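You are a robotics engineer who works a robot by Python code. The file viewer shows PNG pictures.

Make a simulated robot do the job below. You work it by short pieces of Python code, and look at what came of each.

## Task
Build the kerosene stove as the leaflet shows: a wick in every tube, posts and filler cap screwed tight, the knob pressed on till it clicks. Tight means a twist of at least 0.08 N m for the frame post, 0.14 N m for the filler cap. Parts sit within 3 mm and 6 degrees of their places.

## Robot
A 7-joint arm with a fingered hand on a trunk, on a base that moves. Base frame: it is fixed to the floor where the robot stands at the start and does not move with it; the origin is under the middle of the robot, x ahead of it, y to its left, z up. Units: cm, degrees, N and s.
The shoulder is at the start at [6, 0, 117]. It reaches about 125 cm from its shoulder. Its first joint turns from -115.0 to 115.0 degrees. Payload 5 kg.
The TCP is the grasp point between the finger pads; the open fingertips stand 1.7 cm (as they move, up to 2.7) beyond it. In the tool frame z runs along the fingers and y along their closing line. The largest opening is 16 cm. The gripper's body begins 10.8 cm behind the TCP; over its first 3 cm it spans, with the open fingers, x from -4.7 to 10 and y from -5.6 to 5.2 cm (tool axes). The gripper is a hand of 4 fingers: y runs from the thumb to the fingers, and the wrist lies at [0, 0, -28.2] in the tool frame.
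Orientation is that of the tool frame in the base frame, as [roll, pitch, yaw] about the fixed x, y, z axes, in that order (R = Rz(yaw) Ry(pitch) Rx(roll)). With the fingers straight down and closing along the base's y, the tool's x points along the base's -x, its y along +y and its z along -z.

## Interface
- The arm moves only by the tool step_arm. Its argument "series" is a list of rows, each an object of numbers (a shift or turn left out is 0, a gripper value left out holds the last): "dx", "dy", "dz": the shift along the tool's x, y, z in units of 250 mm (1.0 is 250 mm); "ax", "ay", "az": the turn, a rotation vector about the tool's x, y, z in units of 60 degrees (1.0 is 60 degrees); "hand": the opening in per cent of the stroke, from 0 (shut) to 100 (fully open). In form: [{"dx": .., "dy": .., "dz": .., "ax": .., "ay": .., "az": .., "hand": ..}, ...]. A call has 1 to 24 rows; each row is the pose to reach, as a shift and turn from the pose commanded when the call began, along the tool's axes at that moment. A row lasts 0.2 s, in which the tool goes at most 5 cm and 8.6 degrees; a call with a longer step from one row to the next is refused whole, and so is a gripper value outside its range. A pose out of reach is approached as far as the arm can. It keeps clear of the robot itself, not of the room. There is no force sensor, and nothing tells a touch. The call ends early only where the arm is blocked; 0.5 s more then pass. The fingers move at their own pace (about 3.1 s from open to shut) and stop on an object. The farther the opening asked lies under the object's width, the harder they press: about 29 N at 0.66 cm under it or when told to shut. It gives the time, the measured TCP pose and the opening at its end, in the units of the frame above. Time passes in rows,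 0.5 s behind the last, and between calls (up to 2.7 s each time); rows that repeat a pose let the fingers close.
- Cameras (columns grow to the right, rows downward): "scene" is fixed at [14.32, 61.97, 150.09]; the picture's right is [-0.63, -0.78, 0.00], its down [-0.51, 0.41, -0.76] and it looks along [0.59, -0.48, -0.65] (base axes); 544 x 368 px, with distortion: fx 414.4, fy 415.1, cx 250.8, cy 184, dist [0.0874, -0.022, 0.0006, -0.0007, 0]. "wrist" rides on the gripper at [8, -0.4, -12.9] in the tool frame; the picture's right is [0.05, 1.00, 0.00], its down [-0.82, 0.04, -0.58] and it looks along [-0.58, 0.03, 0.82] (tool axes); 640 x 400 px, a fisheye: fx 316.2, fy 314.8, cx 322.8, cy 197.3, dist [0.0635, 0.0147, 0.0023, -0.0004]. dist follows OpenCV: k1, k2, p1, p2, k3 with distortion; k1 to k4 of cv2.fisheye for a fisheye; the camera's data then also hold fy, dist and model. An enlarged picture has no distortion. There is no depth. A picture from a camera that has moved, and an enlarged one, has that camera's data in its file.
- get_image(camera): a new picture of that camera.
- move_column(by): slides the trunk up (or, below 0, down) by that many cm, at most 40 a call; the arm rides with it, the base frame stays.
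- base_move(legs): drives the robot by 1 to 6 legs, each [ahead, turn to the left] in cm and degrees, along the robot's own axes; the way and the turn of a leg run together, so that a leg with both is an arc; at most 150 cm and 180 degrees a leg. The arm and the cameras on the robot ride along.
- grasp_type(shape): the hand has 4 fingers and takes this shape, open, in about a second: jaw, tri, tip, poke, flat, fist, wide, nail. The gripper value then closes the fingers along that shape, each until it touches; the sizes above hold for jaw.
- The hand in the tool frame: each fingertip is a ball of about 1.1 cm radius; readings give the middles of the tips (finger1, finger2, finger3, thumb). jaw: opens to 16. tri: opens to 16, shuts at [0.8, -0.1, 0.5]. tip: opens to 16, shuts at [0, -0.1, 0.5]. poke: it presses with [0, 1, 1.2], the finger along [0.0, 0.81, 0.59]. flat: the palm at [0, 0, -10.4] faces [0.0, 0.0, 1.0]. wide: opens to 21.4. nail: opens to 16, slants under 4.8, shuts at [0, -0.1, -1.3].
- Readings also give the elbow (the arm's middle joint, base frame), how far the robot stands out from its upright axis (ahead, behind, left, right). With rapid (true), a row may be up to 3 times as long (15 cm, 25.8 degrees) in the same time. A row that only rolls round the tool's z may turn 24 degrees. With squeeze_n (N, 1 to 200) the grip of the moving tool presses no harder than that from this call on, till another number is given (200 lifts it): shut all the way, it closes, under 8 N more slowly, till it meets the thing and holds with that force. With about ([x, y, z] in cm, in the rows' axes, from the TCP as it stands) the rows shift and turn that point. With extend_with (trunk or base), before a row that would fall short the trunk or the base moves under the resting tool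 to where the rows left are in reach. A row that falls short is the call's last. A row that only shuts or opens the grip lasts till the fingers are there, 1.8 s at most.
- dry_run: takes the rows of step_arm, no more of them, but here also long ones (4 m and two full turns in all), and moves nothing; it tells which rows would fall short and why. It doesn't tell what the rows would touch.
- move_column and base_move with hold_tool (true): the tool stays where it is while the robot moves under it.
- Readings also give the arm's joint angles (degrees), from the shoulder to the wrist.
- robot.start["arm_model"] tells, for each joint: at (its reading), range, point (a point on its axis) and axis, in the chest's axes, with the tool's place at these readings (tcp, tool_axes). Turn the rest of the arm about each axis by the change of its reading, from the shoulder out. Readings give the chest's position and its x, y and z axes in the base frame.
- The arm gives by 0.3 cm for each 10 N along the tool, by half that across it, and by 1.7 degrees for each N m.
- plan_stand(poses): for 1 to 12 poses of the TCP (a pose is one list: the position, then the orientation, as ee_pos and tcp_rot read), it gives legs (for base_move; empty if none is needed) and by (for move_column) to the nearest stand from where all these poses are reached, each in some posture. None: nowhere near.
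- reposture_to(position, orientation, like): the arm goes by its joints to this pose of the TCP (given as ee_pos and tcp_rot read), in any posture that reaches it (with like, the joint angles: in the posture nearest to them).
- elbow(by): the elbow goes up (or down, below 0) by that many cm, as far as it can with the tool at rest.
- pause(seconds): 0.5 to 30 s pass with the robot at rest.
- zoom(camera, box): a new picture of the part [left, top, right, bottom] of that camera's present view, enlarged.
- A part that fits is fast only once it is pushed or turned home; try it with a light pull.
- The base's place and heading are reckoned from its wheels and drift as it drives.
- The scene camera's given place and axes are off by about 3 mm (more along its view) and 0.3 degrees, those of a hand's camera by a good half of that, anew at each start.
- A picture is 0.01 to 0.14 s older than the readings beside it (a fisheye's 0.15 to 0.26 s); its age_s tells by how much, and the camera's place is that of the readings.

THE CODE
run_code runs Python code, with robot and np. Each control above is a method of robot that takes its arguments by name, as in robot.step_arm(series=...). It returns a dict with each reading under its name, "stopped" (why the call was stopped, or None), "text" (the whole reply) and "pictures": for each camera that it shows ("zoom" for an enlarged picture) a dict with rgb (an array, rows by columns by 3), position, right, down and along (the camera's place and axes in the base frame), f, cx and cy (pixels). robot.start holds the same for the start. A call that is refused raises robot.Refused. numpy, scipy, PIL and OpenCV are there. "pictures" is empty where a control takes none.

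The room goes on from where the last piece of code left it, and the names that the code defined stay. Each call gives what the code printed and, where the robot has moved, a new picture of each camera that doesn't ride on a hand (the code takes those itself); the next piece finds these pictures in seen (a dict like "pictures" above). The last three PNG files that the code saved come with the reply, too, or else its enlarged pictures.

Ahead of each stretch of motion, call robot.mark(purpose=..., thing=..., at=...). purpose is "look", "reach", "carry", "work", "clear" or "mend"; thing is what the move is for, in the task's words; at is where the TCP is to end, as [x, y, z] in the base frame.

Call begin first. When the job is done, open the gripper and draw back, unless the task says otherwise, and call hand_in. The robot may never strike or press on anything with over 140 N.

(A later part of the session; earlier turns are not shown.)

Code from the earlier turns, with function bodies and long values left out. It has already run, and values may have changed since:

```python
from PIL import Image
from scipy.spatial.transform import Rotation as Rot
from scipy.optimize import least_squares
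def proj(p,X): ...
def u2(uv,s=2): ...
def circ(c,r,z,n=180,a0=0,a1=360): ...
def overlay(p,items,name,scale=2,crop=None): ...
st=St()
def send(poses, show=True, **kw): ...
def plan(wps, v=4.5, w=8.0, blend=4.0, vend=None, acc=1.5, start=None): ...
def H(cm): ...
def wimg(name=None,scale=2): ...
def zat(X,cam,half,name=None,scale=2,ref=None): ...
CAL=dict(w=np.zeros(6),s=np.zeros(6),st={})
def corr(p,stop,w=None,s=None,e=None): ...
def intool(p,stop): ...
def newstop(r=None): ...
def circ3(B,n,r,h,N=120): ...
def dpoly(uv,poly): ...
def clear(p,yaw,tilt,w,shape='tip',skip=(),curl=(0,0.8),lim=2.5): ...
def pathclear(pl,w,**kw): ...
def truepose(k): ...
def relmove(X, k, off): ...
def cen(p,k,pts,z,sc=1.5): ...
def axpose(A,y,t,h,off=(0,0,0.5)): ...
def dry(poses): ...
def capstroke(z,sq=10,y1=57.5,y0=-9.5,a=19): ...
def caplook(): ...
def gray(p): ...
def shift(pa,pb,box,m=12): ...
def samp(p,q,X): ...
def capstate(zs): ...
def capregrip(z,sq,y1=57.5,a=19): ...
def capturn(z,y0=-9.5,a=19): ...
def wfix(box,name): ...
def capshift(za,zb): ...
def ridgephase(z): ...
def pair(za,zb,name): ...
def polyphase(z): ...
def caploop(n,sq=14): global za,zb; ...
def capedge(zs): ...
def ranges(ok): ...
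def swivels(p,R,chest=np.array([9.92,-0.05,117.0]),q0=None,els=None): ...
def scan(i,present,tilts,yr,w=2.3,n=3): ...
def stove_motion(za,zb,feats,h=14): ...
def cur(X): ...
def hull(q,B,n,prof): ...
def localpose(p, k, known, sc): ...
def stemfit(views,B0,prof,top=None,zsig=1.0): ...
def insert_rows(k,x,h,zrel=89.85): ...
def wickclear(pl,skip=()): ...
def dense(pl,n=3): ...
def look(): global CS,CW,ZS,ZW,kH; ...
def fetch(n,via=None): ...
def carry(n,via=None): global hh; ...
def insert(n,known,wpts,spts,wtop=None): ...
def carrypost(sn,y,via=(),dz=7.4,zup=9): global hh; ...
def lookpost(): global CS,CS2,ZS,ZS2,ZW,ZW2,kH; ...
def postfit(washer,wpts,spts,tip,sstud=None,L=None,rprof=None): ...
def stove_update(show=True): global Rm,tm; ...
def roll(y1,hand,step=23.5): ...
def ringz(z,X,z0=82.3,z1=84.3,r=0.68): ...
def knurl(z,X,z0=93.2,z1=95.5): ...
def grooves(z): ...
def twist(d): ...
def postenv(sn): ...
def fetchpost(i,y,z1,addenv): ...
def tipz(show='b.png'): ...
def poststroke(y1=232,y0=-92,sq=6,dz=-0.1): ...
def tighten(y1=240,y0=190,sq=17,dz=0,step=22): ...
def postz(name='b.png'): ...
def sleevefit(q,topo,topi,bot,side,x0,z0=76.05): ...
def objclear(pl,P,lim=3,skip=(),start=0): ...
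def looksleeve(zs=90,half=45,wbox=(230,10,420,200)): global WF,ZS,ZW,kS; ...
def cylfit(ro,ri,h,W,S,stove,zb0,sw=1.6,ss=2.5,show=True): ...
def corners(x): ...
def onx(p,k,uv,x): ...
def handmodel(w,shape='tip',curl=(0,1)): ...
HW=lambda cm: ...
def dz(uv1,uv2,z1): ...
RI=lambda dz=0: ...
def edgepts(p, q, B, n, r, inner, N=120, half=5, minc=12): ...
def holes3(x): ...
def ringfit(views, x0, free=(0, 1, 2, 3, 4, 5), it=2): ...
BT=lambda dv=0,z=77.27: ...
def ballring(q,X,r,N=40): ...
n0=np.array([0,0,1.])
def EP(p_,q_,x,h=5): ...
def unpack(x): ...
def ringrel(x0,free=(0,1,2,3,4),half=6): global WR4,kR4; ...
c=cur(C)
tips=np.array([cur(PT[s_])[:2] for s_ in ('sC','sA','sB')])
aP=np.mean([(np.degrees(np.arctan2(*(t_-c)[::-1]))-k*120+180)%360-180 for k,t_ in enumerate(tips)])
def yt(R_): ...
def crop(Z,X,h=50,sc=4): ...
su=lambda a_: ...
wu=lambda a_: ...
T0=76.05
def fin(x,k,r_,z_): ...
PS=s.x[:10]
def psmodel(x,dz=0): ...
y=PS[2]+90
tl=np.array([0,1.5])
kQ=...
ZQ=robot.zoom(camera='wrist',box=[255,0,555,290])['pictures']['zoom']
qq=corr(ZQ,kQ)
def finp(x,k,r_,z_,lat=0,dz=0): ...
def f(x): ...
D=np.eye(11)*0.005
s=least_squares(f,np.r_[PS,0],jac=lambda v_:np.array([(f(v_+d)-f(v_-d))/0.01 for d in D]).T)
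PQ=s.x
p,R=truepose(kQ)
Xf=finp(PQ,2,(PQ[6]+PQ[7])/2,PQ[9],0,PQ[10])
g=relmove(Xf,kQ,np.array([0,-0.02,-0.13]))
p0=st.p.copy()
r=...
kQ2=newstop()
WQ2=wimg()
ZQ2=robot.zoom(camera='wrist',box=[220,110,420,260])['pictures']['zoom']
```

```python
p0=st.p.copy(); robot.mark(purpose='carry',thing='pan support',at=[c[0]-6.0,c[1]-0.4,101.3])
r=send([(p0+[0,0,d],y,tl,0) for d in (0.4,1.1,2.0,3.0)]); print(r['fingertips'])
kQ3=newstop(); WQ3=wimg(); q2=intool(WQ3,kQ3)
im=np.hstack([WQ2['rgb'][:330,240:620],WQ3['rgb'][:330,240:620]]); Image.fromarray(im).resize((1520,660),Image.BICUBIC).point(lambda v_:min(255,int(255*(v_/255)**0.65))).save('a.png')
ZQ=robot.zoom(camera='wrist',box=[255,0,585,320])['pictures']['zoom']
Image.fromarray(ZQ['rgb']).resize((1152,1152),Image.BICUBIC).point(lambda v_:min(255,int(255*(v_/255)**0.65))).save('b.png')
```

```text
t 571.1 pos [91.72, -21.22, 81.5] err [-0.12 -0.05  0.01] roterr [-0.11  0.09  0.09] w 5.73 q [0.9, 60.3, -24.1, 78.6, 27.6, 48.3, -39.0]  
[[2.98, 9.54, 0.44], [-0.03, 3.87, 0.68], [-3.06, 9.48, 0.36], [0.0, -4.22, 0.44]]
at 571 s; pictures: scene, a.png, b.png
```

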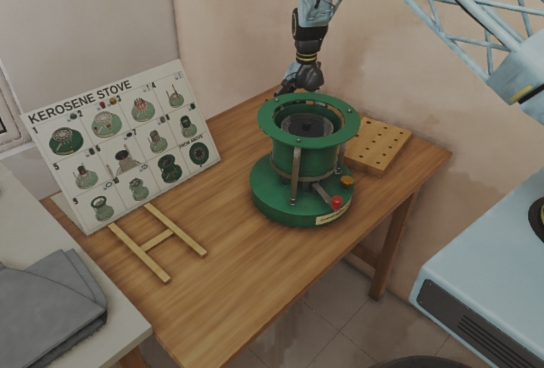

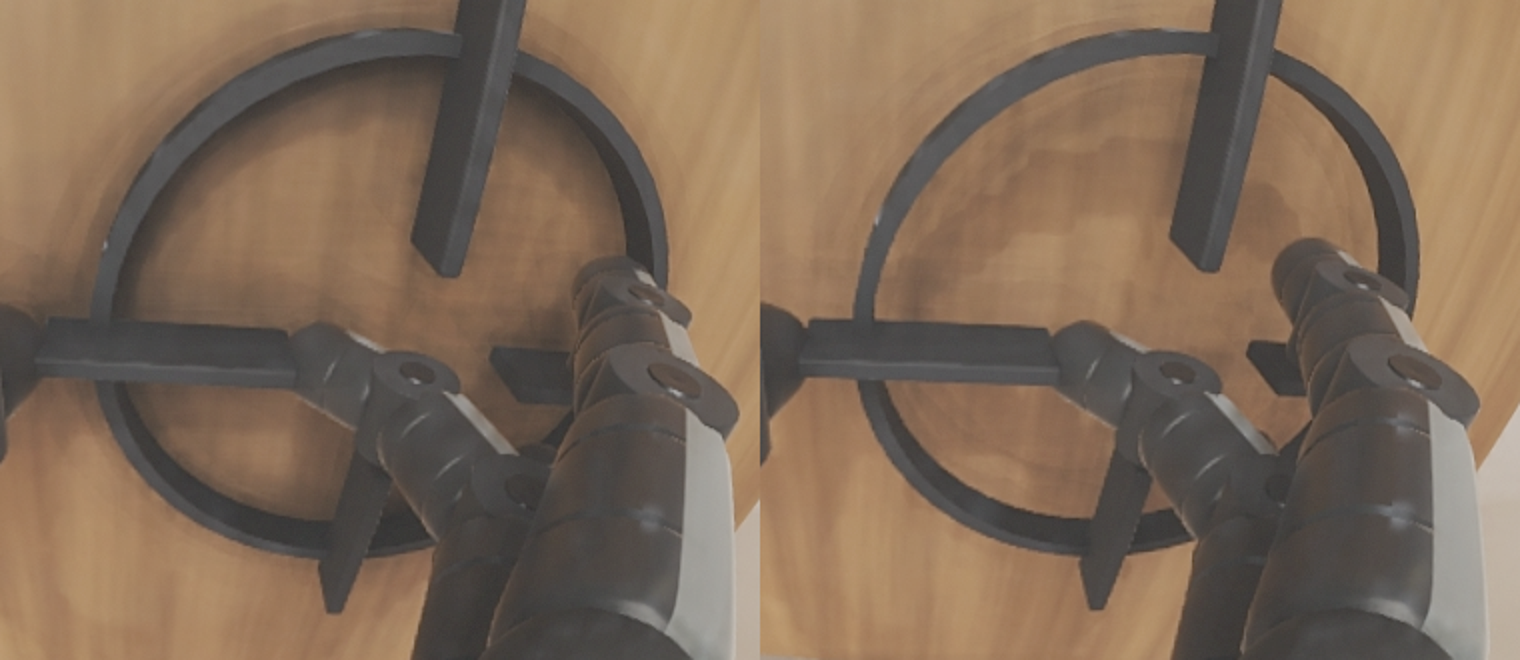

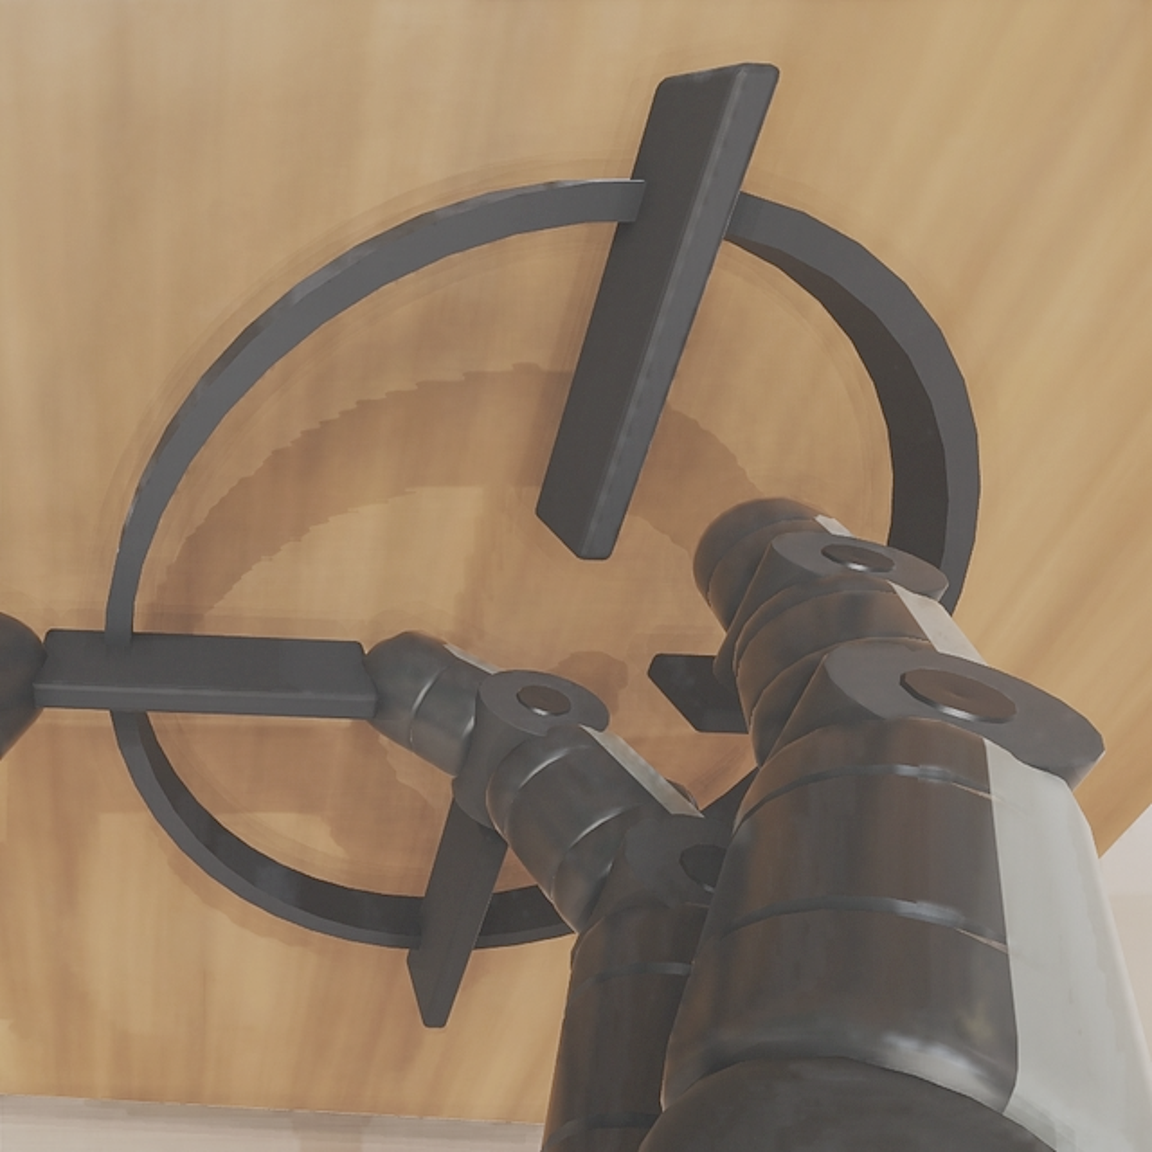

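```python
ri,ro,hr,f0,f1,z0,z1=PQ[3:10]
def psR(x): return Rot.from_rotvec(np.radians([x[3],x[4],0]))*Rot.from_euler('z',x[5],degrees=True)
def pspt(x,k,r_,z_,lat=0): return x[:3]+(psR(x)*Rot.from_euler('z',90*k,degrees=True)).apply([r_,lat,z_])
def psres(x,q_,pts,circs,sc):
    n=psR(x).apply([0,0,1])
    return np.concatenate([proj(q_,pspt(x,k,a_,b_,l_))[0]-u2(uv,sc) for k,a_,b_,l_,uv in pts]+[dpoly(u2(p_,sc),proj(q_,circ3(x[:3],n,r_,z_))) for r_,z_,p_ in circs])
Wp=[(2,f1,z1,0,(33,696)),(2,f0,z1,0,(377,703)),(2,f1,z0,-0.25,(48,629)),(2,f0,z0,-0.25,(362,641)),(1,f1,z1,0,(760,64)),(1,f0,z1,0,(595,559)),(1,f1,z0,0.25,(657,82)),(1,f0,z0,0.25,(535,514)),(3,f1,z1,0,(434,1027))]
Wc=[(ro,hr,[(979,480),(800,212),(920,305),(540,940),(280,915),(135,785),(570,181)]),(ri,hr,[(947,490),(600,222),(280,352),(132,620)])]
qq=corr(ZQ,kQ3); D=np.diag([.005]*3+[.02]*3); f=lambda x:psres(x,qq,Wp,Wc,1.8)
s=least_squares(f,[97.8,-20.6,79,0,0,5.7],jac=lambda v_:np.array([(f(v_+d)-f(v_-d))/(2*d.sum()) for d in D]).T); print(s.x,s.fun.std()); xp=s.x
p,R=truepose(kQ3); cT=R.inv().apply(xp[:3]-p); RT=R.inv()*psR(xp); print(cT)
Rt=Rot.from_euler('z',aP,degrees=True)*RT.inv(); y2,t2=yt(Rt); print(y2,t2)
g=np.r_[c,100.35]-Rt.apply(cT)-np.array([0.08,-0.12,0.08]); zu=g[2]+1.6
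pl=plan([(np.array([91,-20,96]),y,t2),(np.array([86,-16,zu]),y2,t2),(np.r_[g[:2],zu],y2,t2),(g,y2,t2)],blend=[5,3,0.8],acc=1.0,vend=0.7,v=3.4)
P=np.vstack([cT+RT.apply(circ([0,0],ro,0,80)),cT+RT.apply(circ([0,0],9.35,0.69,80))])
c1=pathclear(dense(pl),6.2,shape='tip',lim=3); c2=objclear(pl,P); print(len(pl),c1,c2,objclear(pl[:-3],P),g)
```

```text
[ 97.91 -20.69  78.83  -1.01   2.     5.94] 1.0230106771871061
[-0.1   6.28  2.49]
93.75931978767036 [ 0.7  -0.49]
19 {'ringS': 1.59} {'ringS': 0.87, 'PC': 1.08, 'PB': 1.08, 'PA': 1.02, 'shieldS': 1.82} {'ringS': 2.47, 'PC': 1.87, 'PB': 2.46} [ 63.94  -0.15 102.71]
at 571 s; pictures: none, as the robot has not moved
```

```python
r=send([(p_,yy,tt,0) for p_,yy,tt in pl]); print(r['fingertips'])
kQ4=newstop(); WQ4=wimg()
gam=lambda a_,sz,g_=0.65:Image.fromarray(a_).resize(sz,Image.BICUBIC).point(lambda v_:min(255,int(255*(v_/255)**g_)))
ZQ=robot.zoom(camera='wrist',box=[255,0,585,320])['pictures']['zoom']; gam(ZQ['rgb'],(1152,1152)).save('a.png')
ZR=zat([c[0],c[1],100.5],'scene',60); gam(ZR['rgb'],(1414,965),0.75).save('b.png')
```

```text
t 575.3 pos [63.89, -0.42, 102.67] err [-0.05 -0.27 -0.04] roterr [-0.01  0.09  0.04] w 5.73 q [-27.2, 15.9, -31.2, 128.1, 14.2, 38.9, -17.9]  
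[[2.98, 9.54, 0.44], [-0.03, 3.87, 0.68], [-3.06, 9.48, 0.36], [0.0, -4.22, 0.44]]
at 575 s; pictures: scene, a.png, b.png
```

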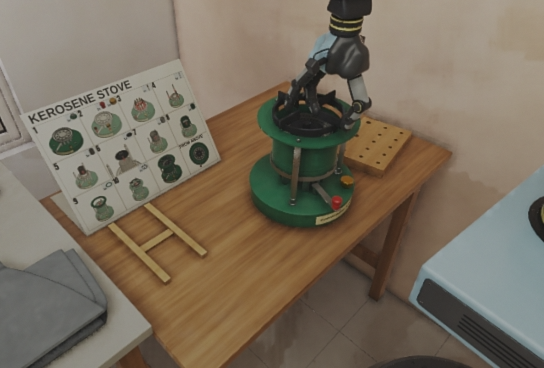

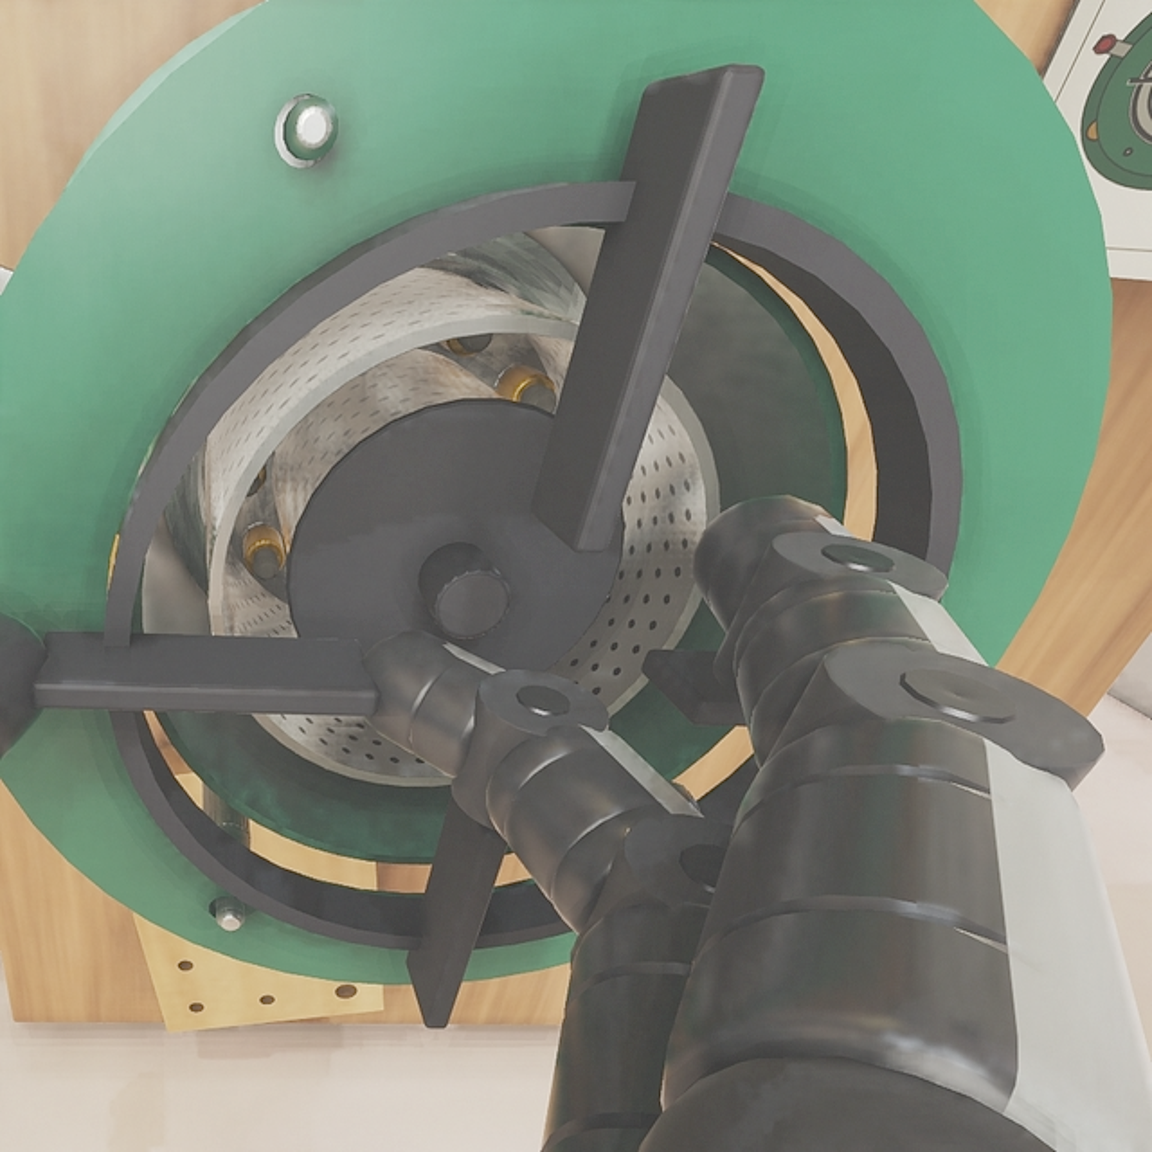

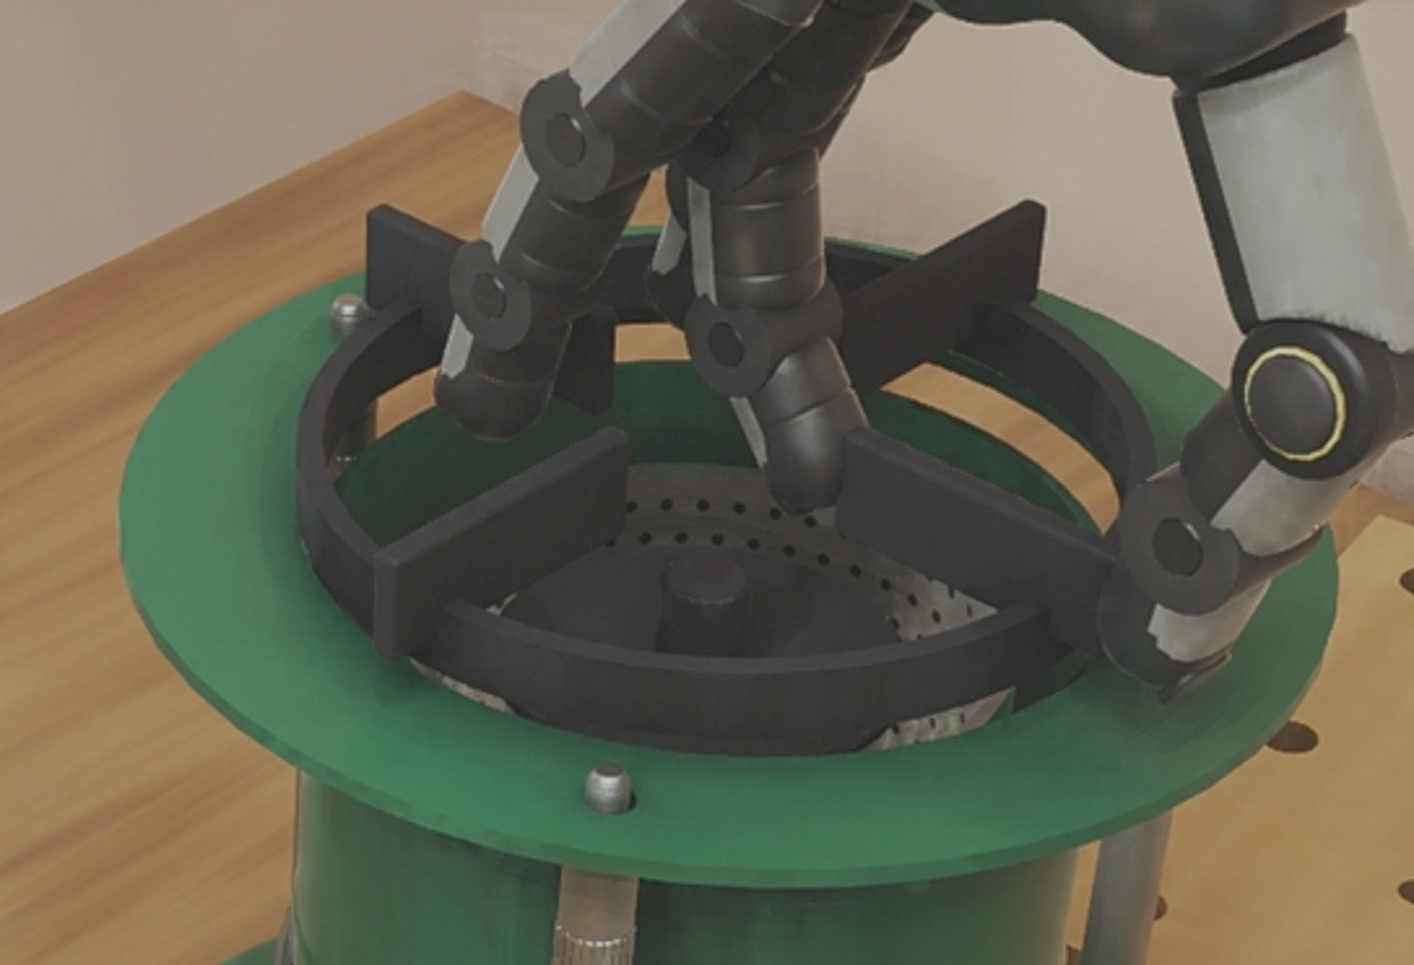

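```python
qs=corr(ZR,'s'); xt=ringfit([(ZR,qs,{},3,1)],np.r_[c,99.4,0,0,aP],free=(0,1)); ct=xt[:2]
Wp=[(2,f1,z1,0,(33,696)),(2,f0,z1,0,(378,699)),(2,f1,z0,-0.25,(48,631)),(2,f0,z0,-0.25,(361,638)),(1,f1,z1,0,(745,65)),(1,f0,z1,0,(593,551)),(1,f1,z0,0.25,(645,85)),(1,f0,z0,0.25,(532,509)),(3,f1,z1,0,(435,1027))]
Wc=[(ro,hr,[(963,480),(790,213),(905,305),(540,940),(280,915),(135,785),(570,183)]),(ri,hr,[(932,490),(600,224),(280,350),(132,620)])]
Sp=[(0,f1,z1,0,(375,208)),(3,f1,z1,0,(1039,203)),(1,f1,z1,0,(384,556)),(1,f0,z1,0,(619,432)),(2,f0,z1,0,(856,431)),(1,f1,z0,0,(384,655))]
Sc=[(ro,hr,[(296,470),(760,672),(660,236),(1100,352)]),(ri,hr,[(760,658),(326,470)])]
def f(x):
    qq=corr(ZQ,kQ4,e=x[6:])
    return np.r_[psres(x,qq,Wp,Wc,1.8)/1.2,psres(x,qs,Sp,Sc,2.6)/0.8,(proj(qq,np.c_[tips[1:],[99.98]*2])-u2([(312,127),(231,916)],1.8)).ravel()/1.2,
      dpoly(u2([(1112,330),(1020,50),(100,875),(400,984),(1000,655)],1.8),proj(qq,circ3(np.r_[ct,99.4],n0,11.77,0,180)))/1.5,x[6:]/np.r_[[0.15]*3,[0.3,0.3,0.6]]]
D=np.diag([.005]*3+[.02]*3+[.005]*3+[.02]*3)
s=least_squares(f,np.r_[c,100.2,0,1,aP,np.zeros(6)],jac=lambda v_:np.array([(f(v_+d)-f(v_-d))/(2*d.sum()) for d in D]).T); print(s.x,s.fun.std()); xp=s.x[:6]; CAL['st'][kQ4]=s.x[6:]
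print('offset',ct-xp[:2],'fin bottoms',[round(pspt(xp,k,8.8,z0)[2],2) for k in range(4)],'ring bottom',[round(pspt(xp,k,ro,0)[2],2) for k in range(4)])
p,R=truepose(kQ4); F=p+R.apply(np.array(st.last['fingertips'])); print(F)
```

```text
ring [70.31 -0.02 99.4   0.    0.    3.9 ] n [(63, 47)] med 0.24
[70.19  0.24 99.96 -1.47  1.08  3.71 -0.07  0.06 -0.03 -0.27  0.12  0.06] 1.1537612113607127
offset [ 0.12 -0.26] fin bottoms [np.float64(100.47), np.float64(100.44), np.float64(100.83), np.float64(100.87)] ring bottom [np.float64(99.79), np.float64(99.76), np.float64(100.12), np.float64(100.16)]
[[ 73.14   3.26 102.26]
 [ 67.68  -0.12 101.98]
 [ 73.48  -2.77 102.3 ]
 [ 59.61  -0.64 102.18]]
at 575 s; pictures: none, as the robot has not moved
```

```python
dR=Rot.from_rotvec(np.radians([1.3,-0.9,0.15])); y3,t3=yt(dR*st.R); X=xp[:3]
p1=st.p+(X+dR.apply(p-X)-p)+np.r_[ct-xp[:2],0]; print(p1-st.p,y3,t3)
r=send([(p1+[0,0,-s_],y3,t3,0) for s_ in (0.0,0.25,0.55,0.85,1.1,1.25)]); print(r['fingertips'])
kQ5=newstop(); ZQ=robot.zoom(camera='wrist',box=[255,0,585,320])['pictures']['zoom']; gam(ZQ['rgb'],(1152,1152)).save('a.png')
ZR=zat([c[0],c[1],100.5],'scene',60); Z2=dict(corr(ZR,'s')); Z2['rgb']=np.array(gam(ZR['rgb'],(544,371),0.75))
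xg=np.r_[ct,99.4-z0,0,0,aP]; PSM=lambda x:[np.array([pspt(x,k,a_,b_) for k in range(4) for a_ in np.linspace(f0,f1,10) for b_ in (z0,z1)]),circ3(x[:3],n0,ro,hr,90)]
overlay(Z2,PSM(xg),'b.png',2.6)
```

```text
[ 0.08 -0.33 -0.11] 93.91002147115064 [ 1.94 -1.48]
t 576.8 pos [64.1, -0.52, 101.65] err [ 0.07 -0.04  0.31] roterr [-0.1  -0.53 -0.05] w 5.75 q [-26.8, 16.6, -32.0, 129.4, 18.5, 36.2, -22.7]  
[[2.98, 9.54, 0.44], [-0.01, 3.91, 0.67], [-3.06, 9.48, 0.36], [0.0, -4.22, 0.44]]
at 577 s; pictures: scene, a.png, b.png
```

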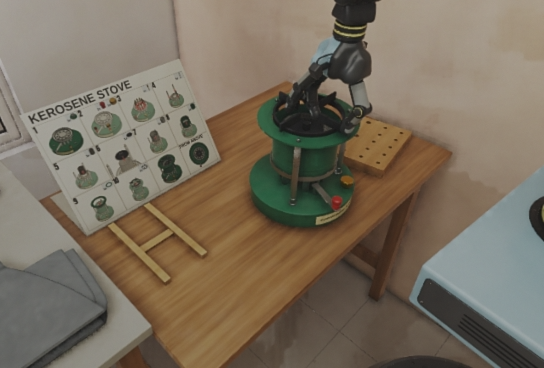

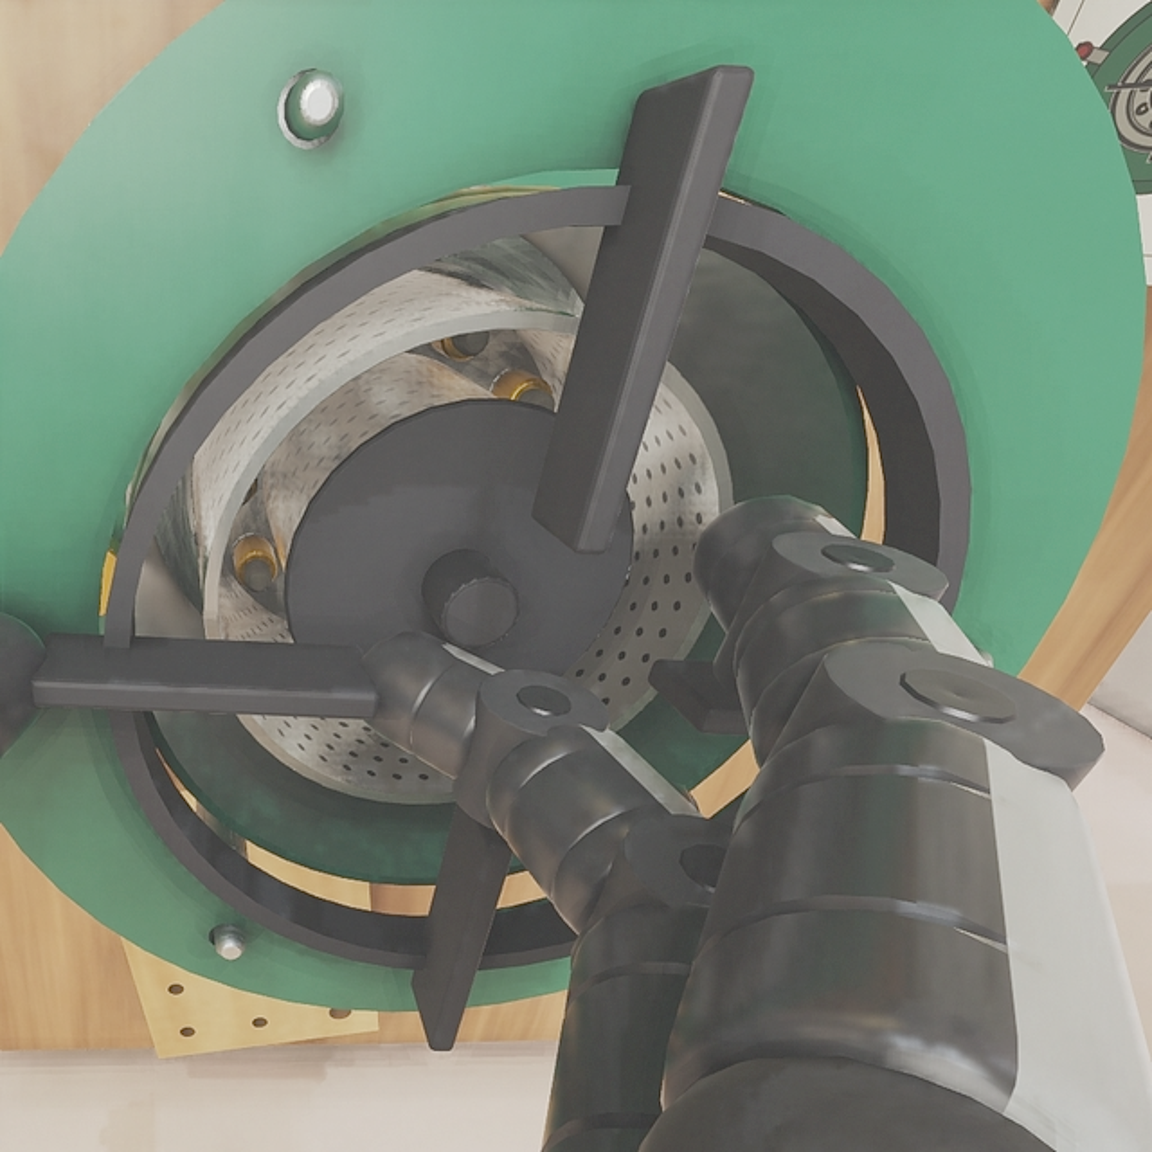

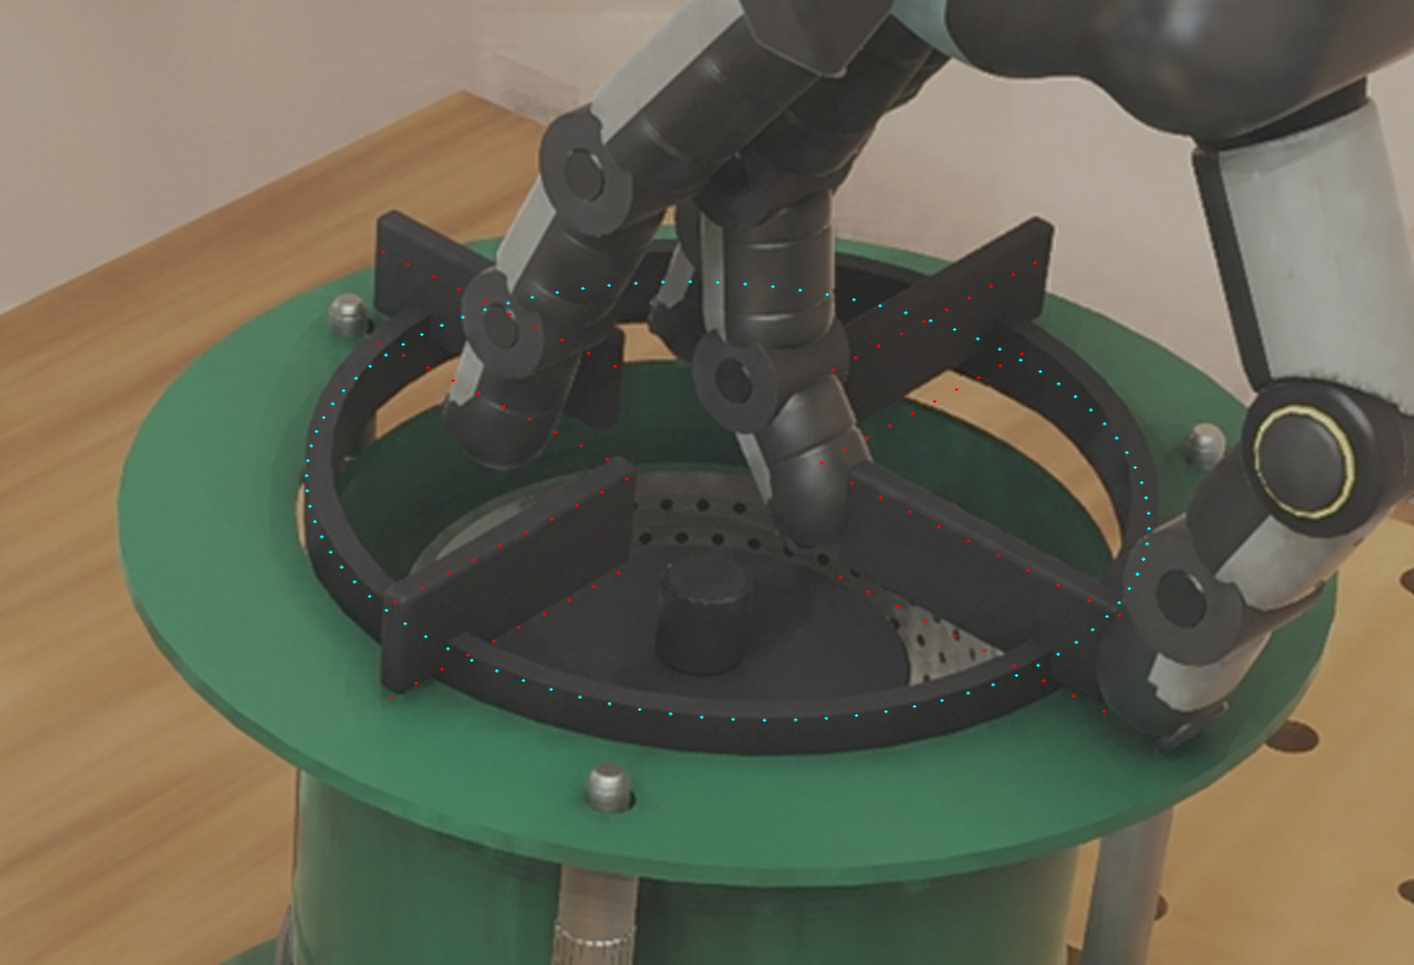

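```python
qs=corr(ZR,'s')
Wp=[(2,f1,z1,0,(32,692)),(2,f0,z1,0,(378,703)),(2,f1,z0,-0.25,(48,633)),(2,f0,z0,-0.25,(361,644)),(1,f1,z1,0,(735,66)),(1,f0,z1,0,(592,552)),(1,f1,z0,0.25,(637,93)),(1,f0,z0,0.25,(532,516)),(3,f1,z1,0,(441,1050))]
Wc=[(ro,hr,[(971,490),(790,217),(905,305),(540,963),(280,928),(135,785),(570,187)]),(ri,hr,[(940,495),(600,228),(280,352),(132,620)])]
Sp=[(0,f1,z1,0,(386,215)),(3,f1,z1,0,(1047,221)),(1,f1,z1,0,(391,593)),(1,f0,z1,0,(627,462)),(2,f0,z1,0,(857,466)),(1,f1,z0,0,(391,691))]
Sc=[(ro,hr,[(304,480),(760,705),(640,251),(1100,372)])]
xt=ringfit([(ZR,qs,{},3,1)],np.r_[c,99.4,0,0,aP],free=(0,1)); ct=xt[:2]
def f(x):
    qq=corr(ZQ,kQ5,e=x[6:12]); cc=x[12:14]
    return np.r_[psres(x,qq,Wp,Wc,1.8)/1.2,psres(x,qs,Sp,Sc,2.6)/0.8,(proj(qq,np.c_[tips[1:],[99.98]*2])-u2([(319,101),(231,945)],1.8)).ravel()/1.2,
      dpoly(u2([(1146,290),(1060,25),(100,913),(400,1010),(1020,675)],1.8),proj(qq,circ3(np.r_[cc,99.4],n0,11.77,0,180)))/1.5,
      dpoly(u2([(600,168),(400,211),(250,313),(125,500),(99,600)],1.8),proj(qq,circ3(np.r_[cc,99.4],n0,x[14],0,180)))/1.5,x[6:12]/np.r_[[0.15]*3,[0.3,0.3,0.6]],(cc-ct)/0.05,[(x[14]-8.32)/0.05]]
D=np.diag([.005]*3+[.02]*3+[.005]*3+[.02]*3+[.005]*3)
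s=least_squares(f,np.r_[c,99.2,-2,-2,aP,np.zeros(6),ct,8.32],jac=lambda v_:np.array([(f(v_+d)-f(v_-d))/(2*d.sum()) for d in D]).T); print(s.x,s.fun.std()); xp=s.x[:6]; CAL['st'][kQ5]=s.x[6:12]; ct=s.x[12:14]
print('offset',ct-xp[:2],'fin bottoms',[round(float(pspt(xp,k,8.8,z0)[2]),2) for k in range(4)])
B=np.array([pspt(xp,k/3,ro,0) for k in range(12)]); print(np.c_[np.arange(12)*30+4,np.linalg.norm(B[:,:2]-ct,axis=1),B[:,2]].round(2))
```

```text
ring [70.35 -0.03 99.4   0.    0.    3.9 ] n [(66, 47)] med 0.21
[70.32 -0.11 99.27 -2.47 -1.32  3.65 -0.06  0.15  0.06 -0.01  0.59  0.03 70.32 -0.01  8.33] 1.1478793844841013
offset [-0.   0.1] fin bottoms [100.14, 99.57, 99.78, 100.35]
[[  4.     8.12  99.43]
 [ 34.     8.08  99.23]
 [ 64.     8.04  99.04]
 [ 94.     8.03  98.9 ]
 [124.     8.04  98.87]
 [154.     8.08  98.94]
 [184.     8.13  99.1 ]
 [214.     8.18  99.3 ]
 [244.     8.21  99.5 ]
 [274.     8.22  99.63]
 [304.     8.2   99.66]
 [334.     8.17  99.59]]
at 577 s; pictures: none, as the robot has not moved
```

```python
p0=st.p.copy(); y3=st.yaw; t3=st.tilt.copy()
r=send([(p0+d,y3,t3,0) for d in np.array([(-0.06,0.12,0.25),(-0.13,0.27,0.22),(-0.13,0.27,0.0)])]); print(r['fingertips'])
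kQ5=newstop(); ZQ=robot.zoom(camera='wrist',box=[255,0,585,320])['pictures']['zoom']; gam(ZQ['rgb'],(1152,1152)).save('a.png')
ZR=zat([c[0],c[1],100.5],'scene',60); Z2=dict(corr(ZR,'s')); Z2['rgb']=np.array(gam(ZR['rgb'],(544,371),0.75))
overlay(Z2,PSM(xg),'b.png',2.6)
```

```text
t 577.8 pos [63.91, -0.36, 101.48] err [ 0.01 -0.15  0.14] roterr [-0.14 -0.03 -0.14] w 5.72 q [-27.0, 16.7, -31.9, 129.4, 18.2, 36.4, -22.2]  
[[2.98, 9.54, 0.44], [0.01, 3.92, 0.61], [-3.06, 9.48, 0.36], [0.0, -4.22, 0.44]]
at 578 s; pictures: scene, a.png, b.png
```

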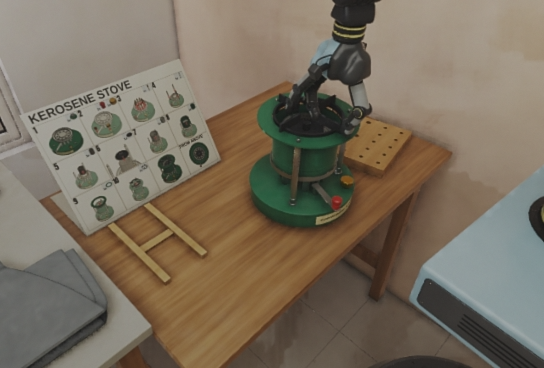

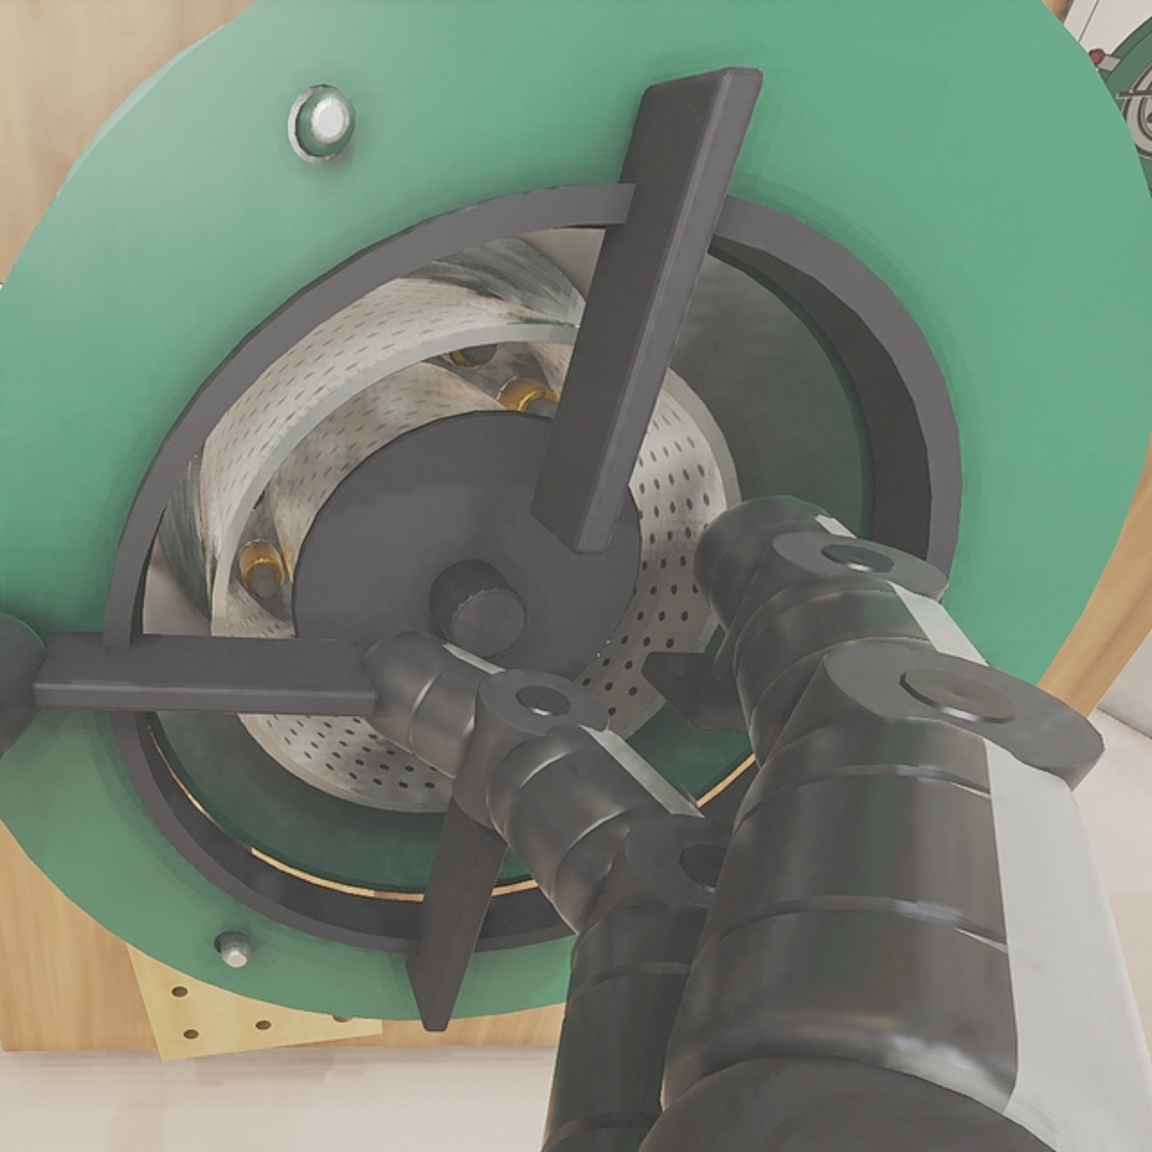

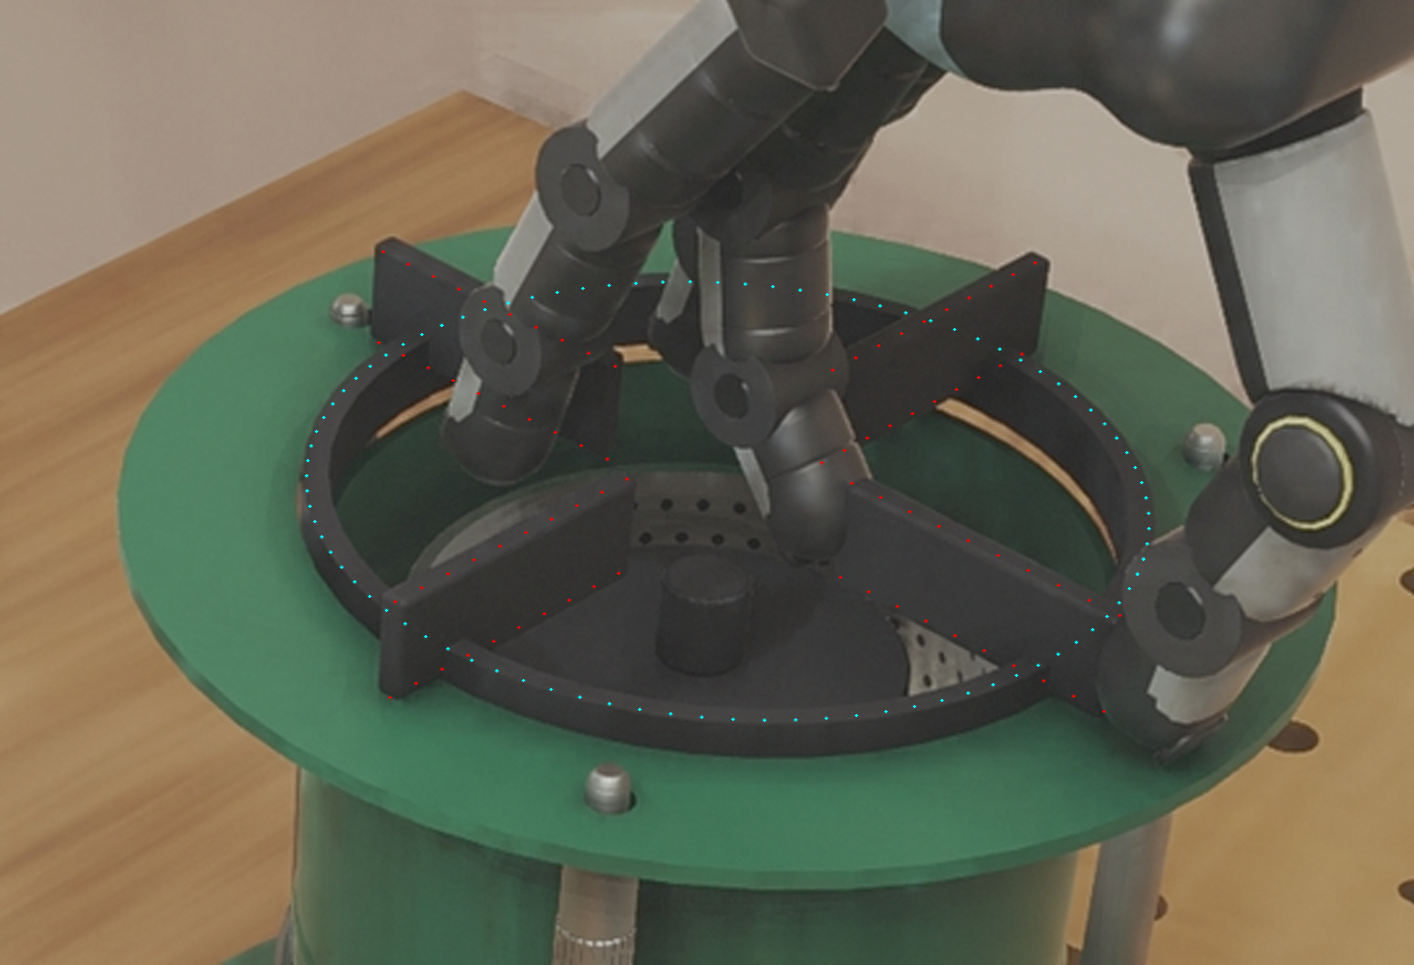

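```python
import inspect
print({k:(v if k not in('last','R') else None) for k,v in st.items()})
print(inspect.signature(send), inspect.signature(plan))
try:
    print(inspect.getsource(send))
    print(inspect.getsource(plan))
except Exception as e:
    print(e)
print(H(7.6), c, tips, xg)
l=st['last']
print({k:l[k] for k in l if k not in('pictures','text')})
ZR=zat([c[0],c[1],100.5],'scene',60); overlay(corr(ZR,'s'),PSM(xg),'b.png',2.6)
from PIL import Image
Image.fromarray(robot.get_image(camera='scene')['pictures']['scene']['rgb']).resize((1088,736)).save('a.png')
```

```text
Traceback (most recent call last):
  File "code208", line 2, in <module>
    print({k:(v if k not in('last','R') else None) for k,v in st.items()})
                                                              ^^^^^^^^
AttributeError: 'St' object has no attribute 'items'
at 578 s; pictures: none, as the robot has not moved
```

```python
import inspect
print(st.p,st.yaw,st.tilt,st.hand)
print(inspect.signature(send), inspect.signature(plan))
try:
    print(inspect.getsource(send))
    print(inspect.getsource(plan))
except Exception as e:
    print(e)
print(H(7.6), c, tips, xg)
l=st.last
print({k:l[k] for k in l if k not in('pictures','text')})
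ZR=zat([c[0],c[1],100.5],'scene',60); overlay(corr(ZR,'s'),PSM(xg),'b.png',2.6)
from PIL import Image
Image.fromarray(robot.get_image(camera='scene')['pictures']['scene']['rgb']).resize((1088,736)).save('a.png')
```

```text
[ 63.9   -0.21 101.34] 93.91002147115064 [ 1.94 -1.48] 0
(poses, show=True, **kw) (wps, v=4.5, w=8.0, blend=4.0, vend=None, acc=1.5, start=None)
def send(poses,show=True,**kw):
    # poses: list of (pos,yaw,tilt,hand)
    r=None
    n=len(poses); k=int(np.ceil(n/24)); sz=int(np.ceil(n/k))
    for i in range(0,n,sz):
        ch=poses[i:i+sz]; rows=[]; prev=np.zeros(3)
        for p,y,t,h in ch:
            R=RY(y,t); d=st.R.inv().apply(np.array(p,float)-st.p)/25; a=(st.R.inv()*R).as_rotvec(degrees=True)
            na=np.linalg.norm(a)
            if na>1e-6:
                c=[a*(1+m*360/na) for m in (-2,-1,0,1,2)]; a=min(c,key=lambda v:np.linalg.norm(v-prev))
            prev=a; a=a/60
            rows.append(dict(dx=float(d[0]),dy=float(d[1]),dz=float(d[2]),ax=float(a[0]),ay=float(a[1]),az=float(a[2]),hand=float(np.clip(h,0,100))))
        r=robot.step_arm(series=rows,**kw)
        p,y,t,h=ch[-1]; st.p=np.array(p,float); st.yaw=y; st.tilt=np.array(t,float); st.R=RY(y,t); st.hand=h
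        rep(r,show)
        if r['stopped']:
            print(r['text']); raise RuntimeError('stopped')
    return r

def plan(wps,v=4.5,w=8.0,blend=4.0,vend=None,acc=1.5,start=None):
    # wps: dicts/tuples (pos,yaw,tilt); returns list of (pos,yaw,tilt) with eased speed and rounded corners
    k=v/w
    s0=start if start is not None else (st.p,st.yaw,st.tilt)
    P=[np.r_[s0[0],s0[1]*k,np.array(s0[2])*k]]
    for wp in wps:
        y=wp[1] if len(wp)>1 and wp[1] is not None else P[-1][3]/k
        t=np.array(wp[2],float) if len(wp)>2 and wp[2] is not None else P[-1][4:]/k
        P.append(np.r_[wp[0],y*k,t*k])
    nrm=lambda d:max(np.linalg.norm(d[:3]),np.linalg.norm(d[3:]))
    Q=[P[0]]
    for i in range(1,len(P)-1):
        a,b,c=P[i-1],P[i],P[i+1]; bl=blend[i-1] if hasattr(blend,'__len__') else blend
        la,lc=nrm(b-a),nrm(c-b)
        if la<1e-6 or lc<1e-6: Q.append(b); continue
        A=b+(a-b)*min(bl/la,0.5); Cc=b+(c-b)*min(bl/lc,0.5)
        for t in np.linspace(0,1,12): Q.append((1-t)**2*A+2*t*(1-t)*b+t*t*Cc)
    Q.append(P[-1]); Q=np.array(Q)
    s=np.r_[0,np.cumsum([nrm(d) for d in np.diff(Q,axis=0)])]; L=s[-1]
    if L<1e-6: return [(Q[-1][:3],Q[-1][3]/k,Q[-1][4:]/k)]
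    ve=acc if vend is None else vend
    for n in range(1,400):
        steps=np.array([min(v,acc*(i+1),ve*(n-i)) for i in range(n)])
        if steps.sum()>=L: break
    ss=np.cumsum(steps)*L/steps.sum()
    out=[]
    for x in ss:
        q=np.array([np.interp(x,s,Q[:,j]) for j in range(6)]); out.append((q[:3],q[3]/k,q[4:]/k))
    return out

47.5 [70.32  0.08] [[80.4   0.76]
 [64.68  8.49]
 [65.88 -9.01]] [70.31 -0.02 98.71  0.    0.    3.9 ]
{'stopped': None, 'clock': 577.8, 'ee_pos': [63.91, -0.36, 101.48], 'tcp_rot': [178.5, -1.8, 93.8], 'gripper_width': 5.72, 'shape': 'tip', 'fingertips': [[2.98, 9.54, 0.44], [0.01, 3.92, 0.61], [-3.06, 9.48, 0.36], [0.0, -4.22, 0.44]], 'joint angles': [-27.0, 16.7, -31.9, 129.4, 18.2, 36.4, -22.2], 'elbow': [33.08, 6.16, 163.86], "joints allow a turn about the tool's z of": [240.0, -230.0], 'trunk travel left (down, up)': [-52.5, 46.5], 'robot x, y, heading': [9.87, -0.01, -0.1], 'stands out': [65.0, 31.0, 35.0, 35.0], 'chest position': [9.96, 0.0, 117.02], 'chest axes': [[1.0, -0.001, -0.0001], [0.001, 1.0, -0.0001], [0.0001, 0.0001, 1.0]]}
at 578 s; pictures: b.png, a.png
```

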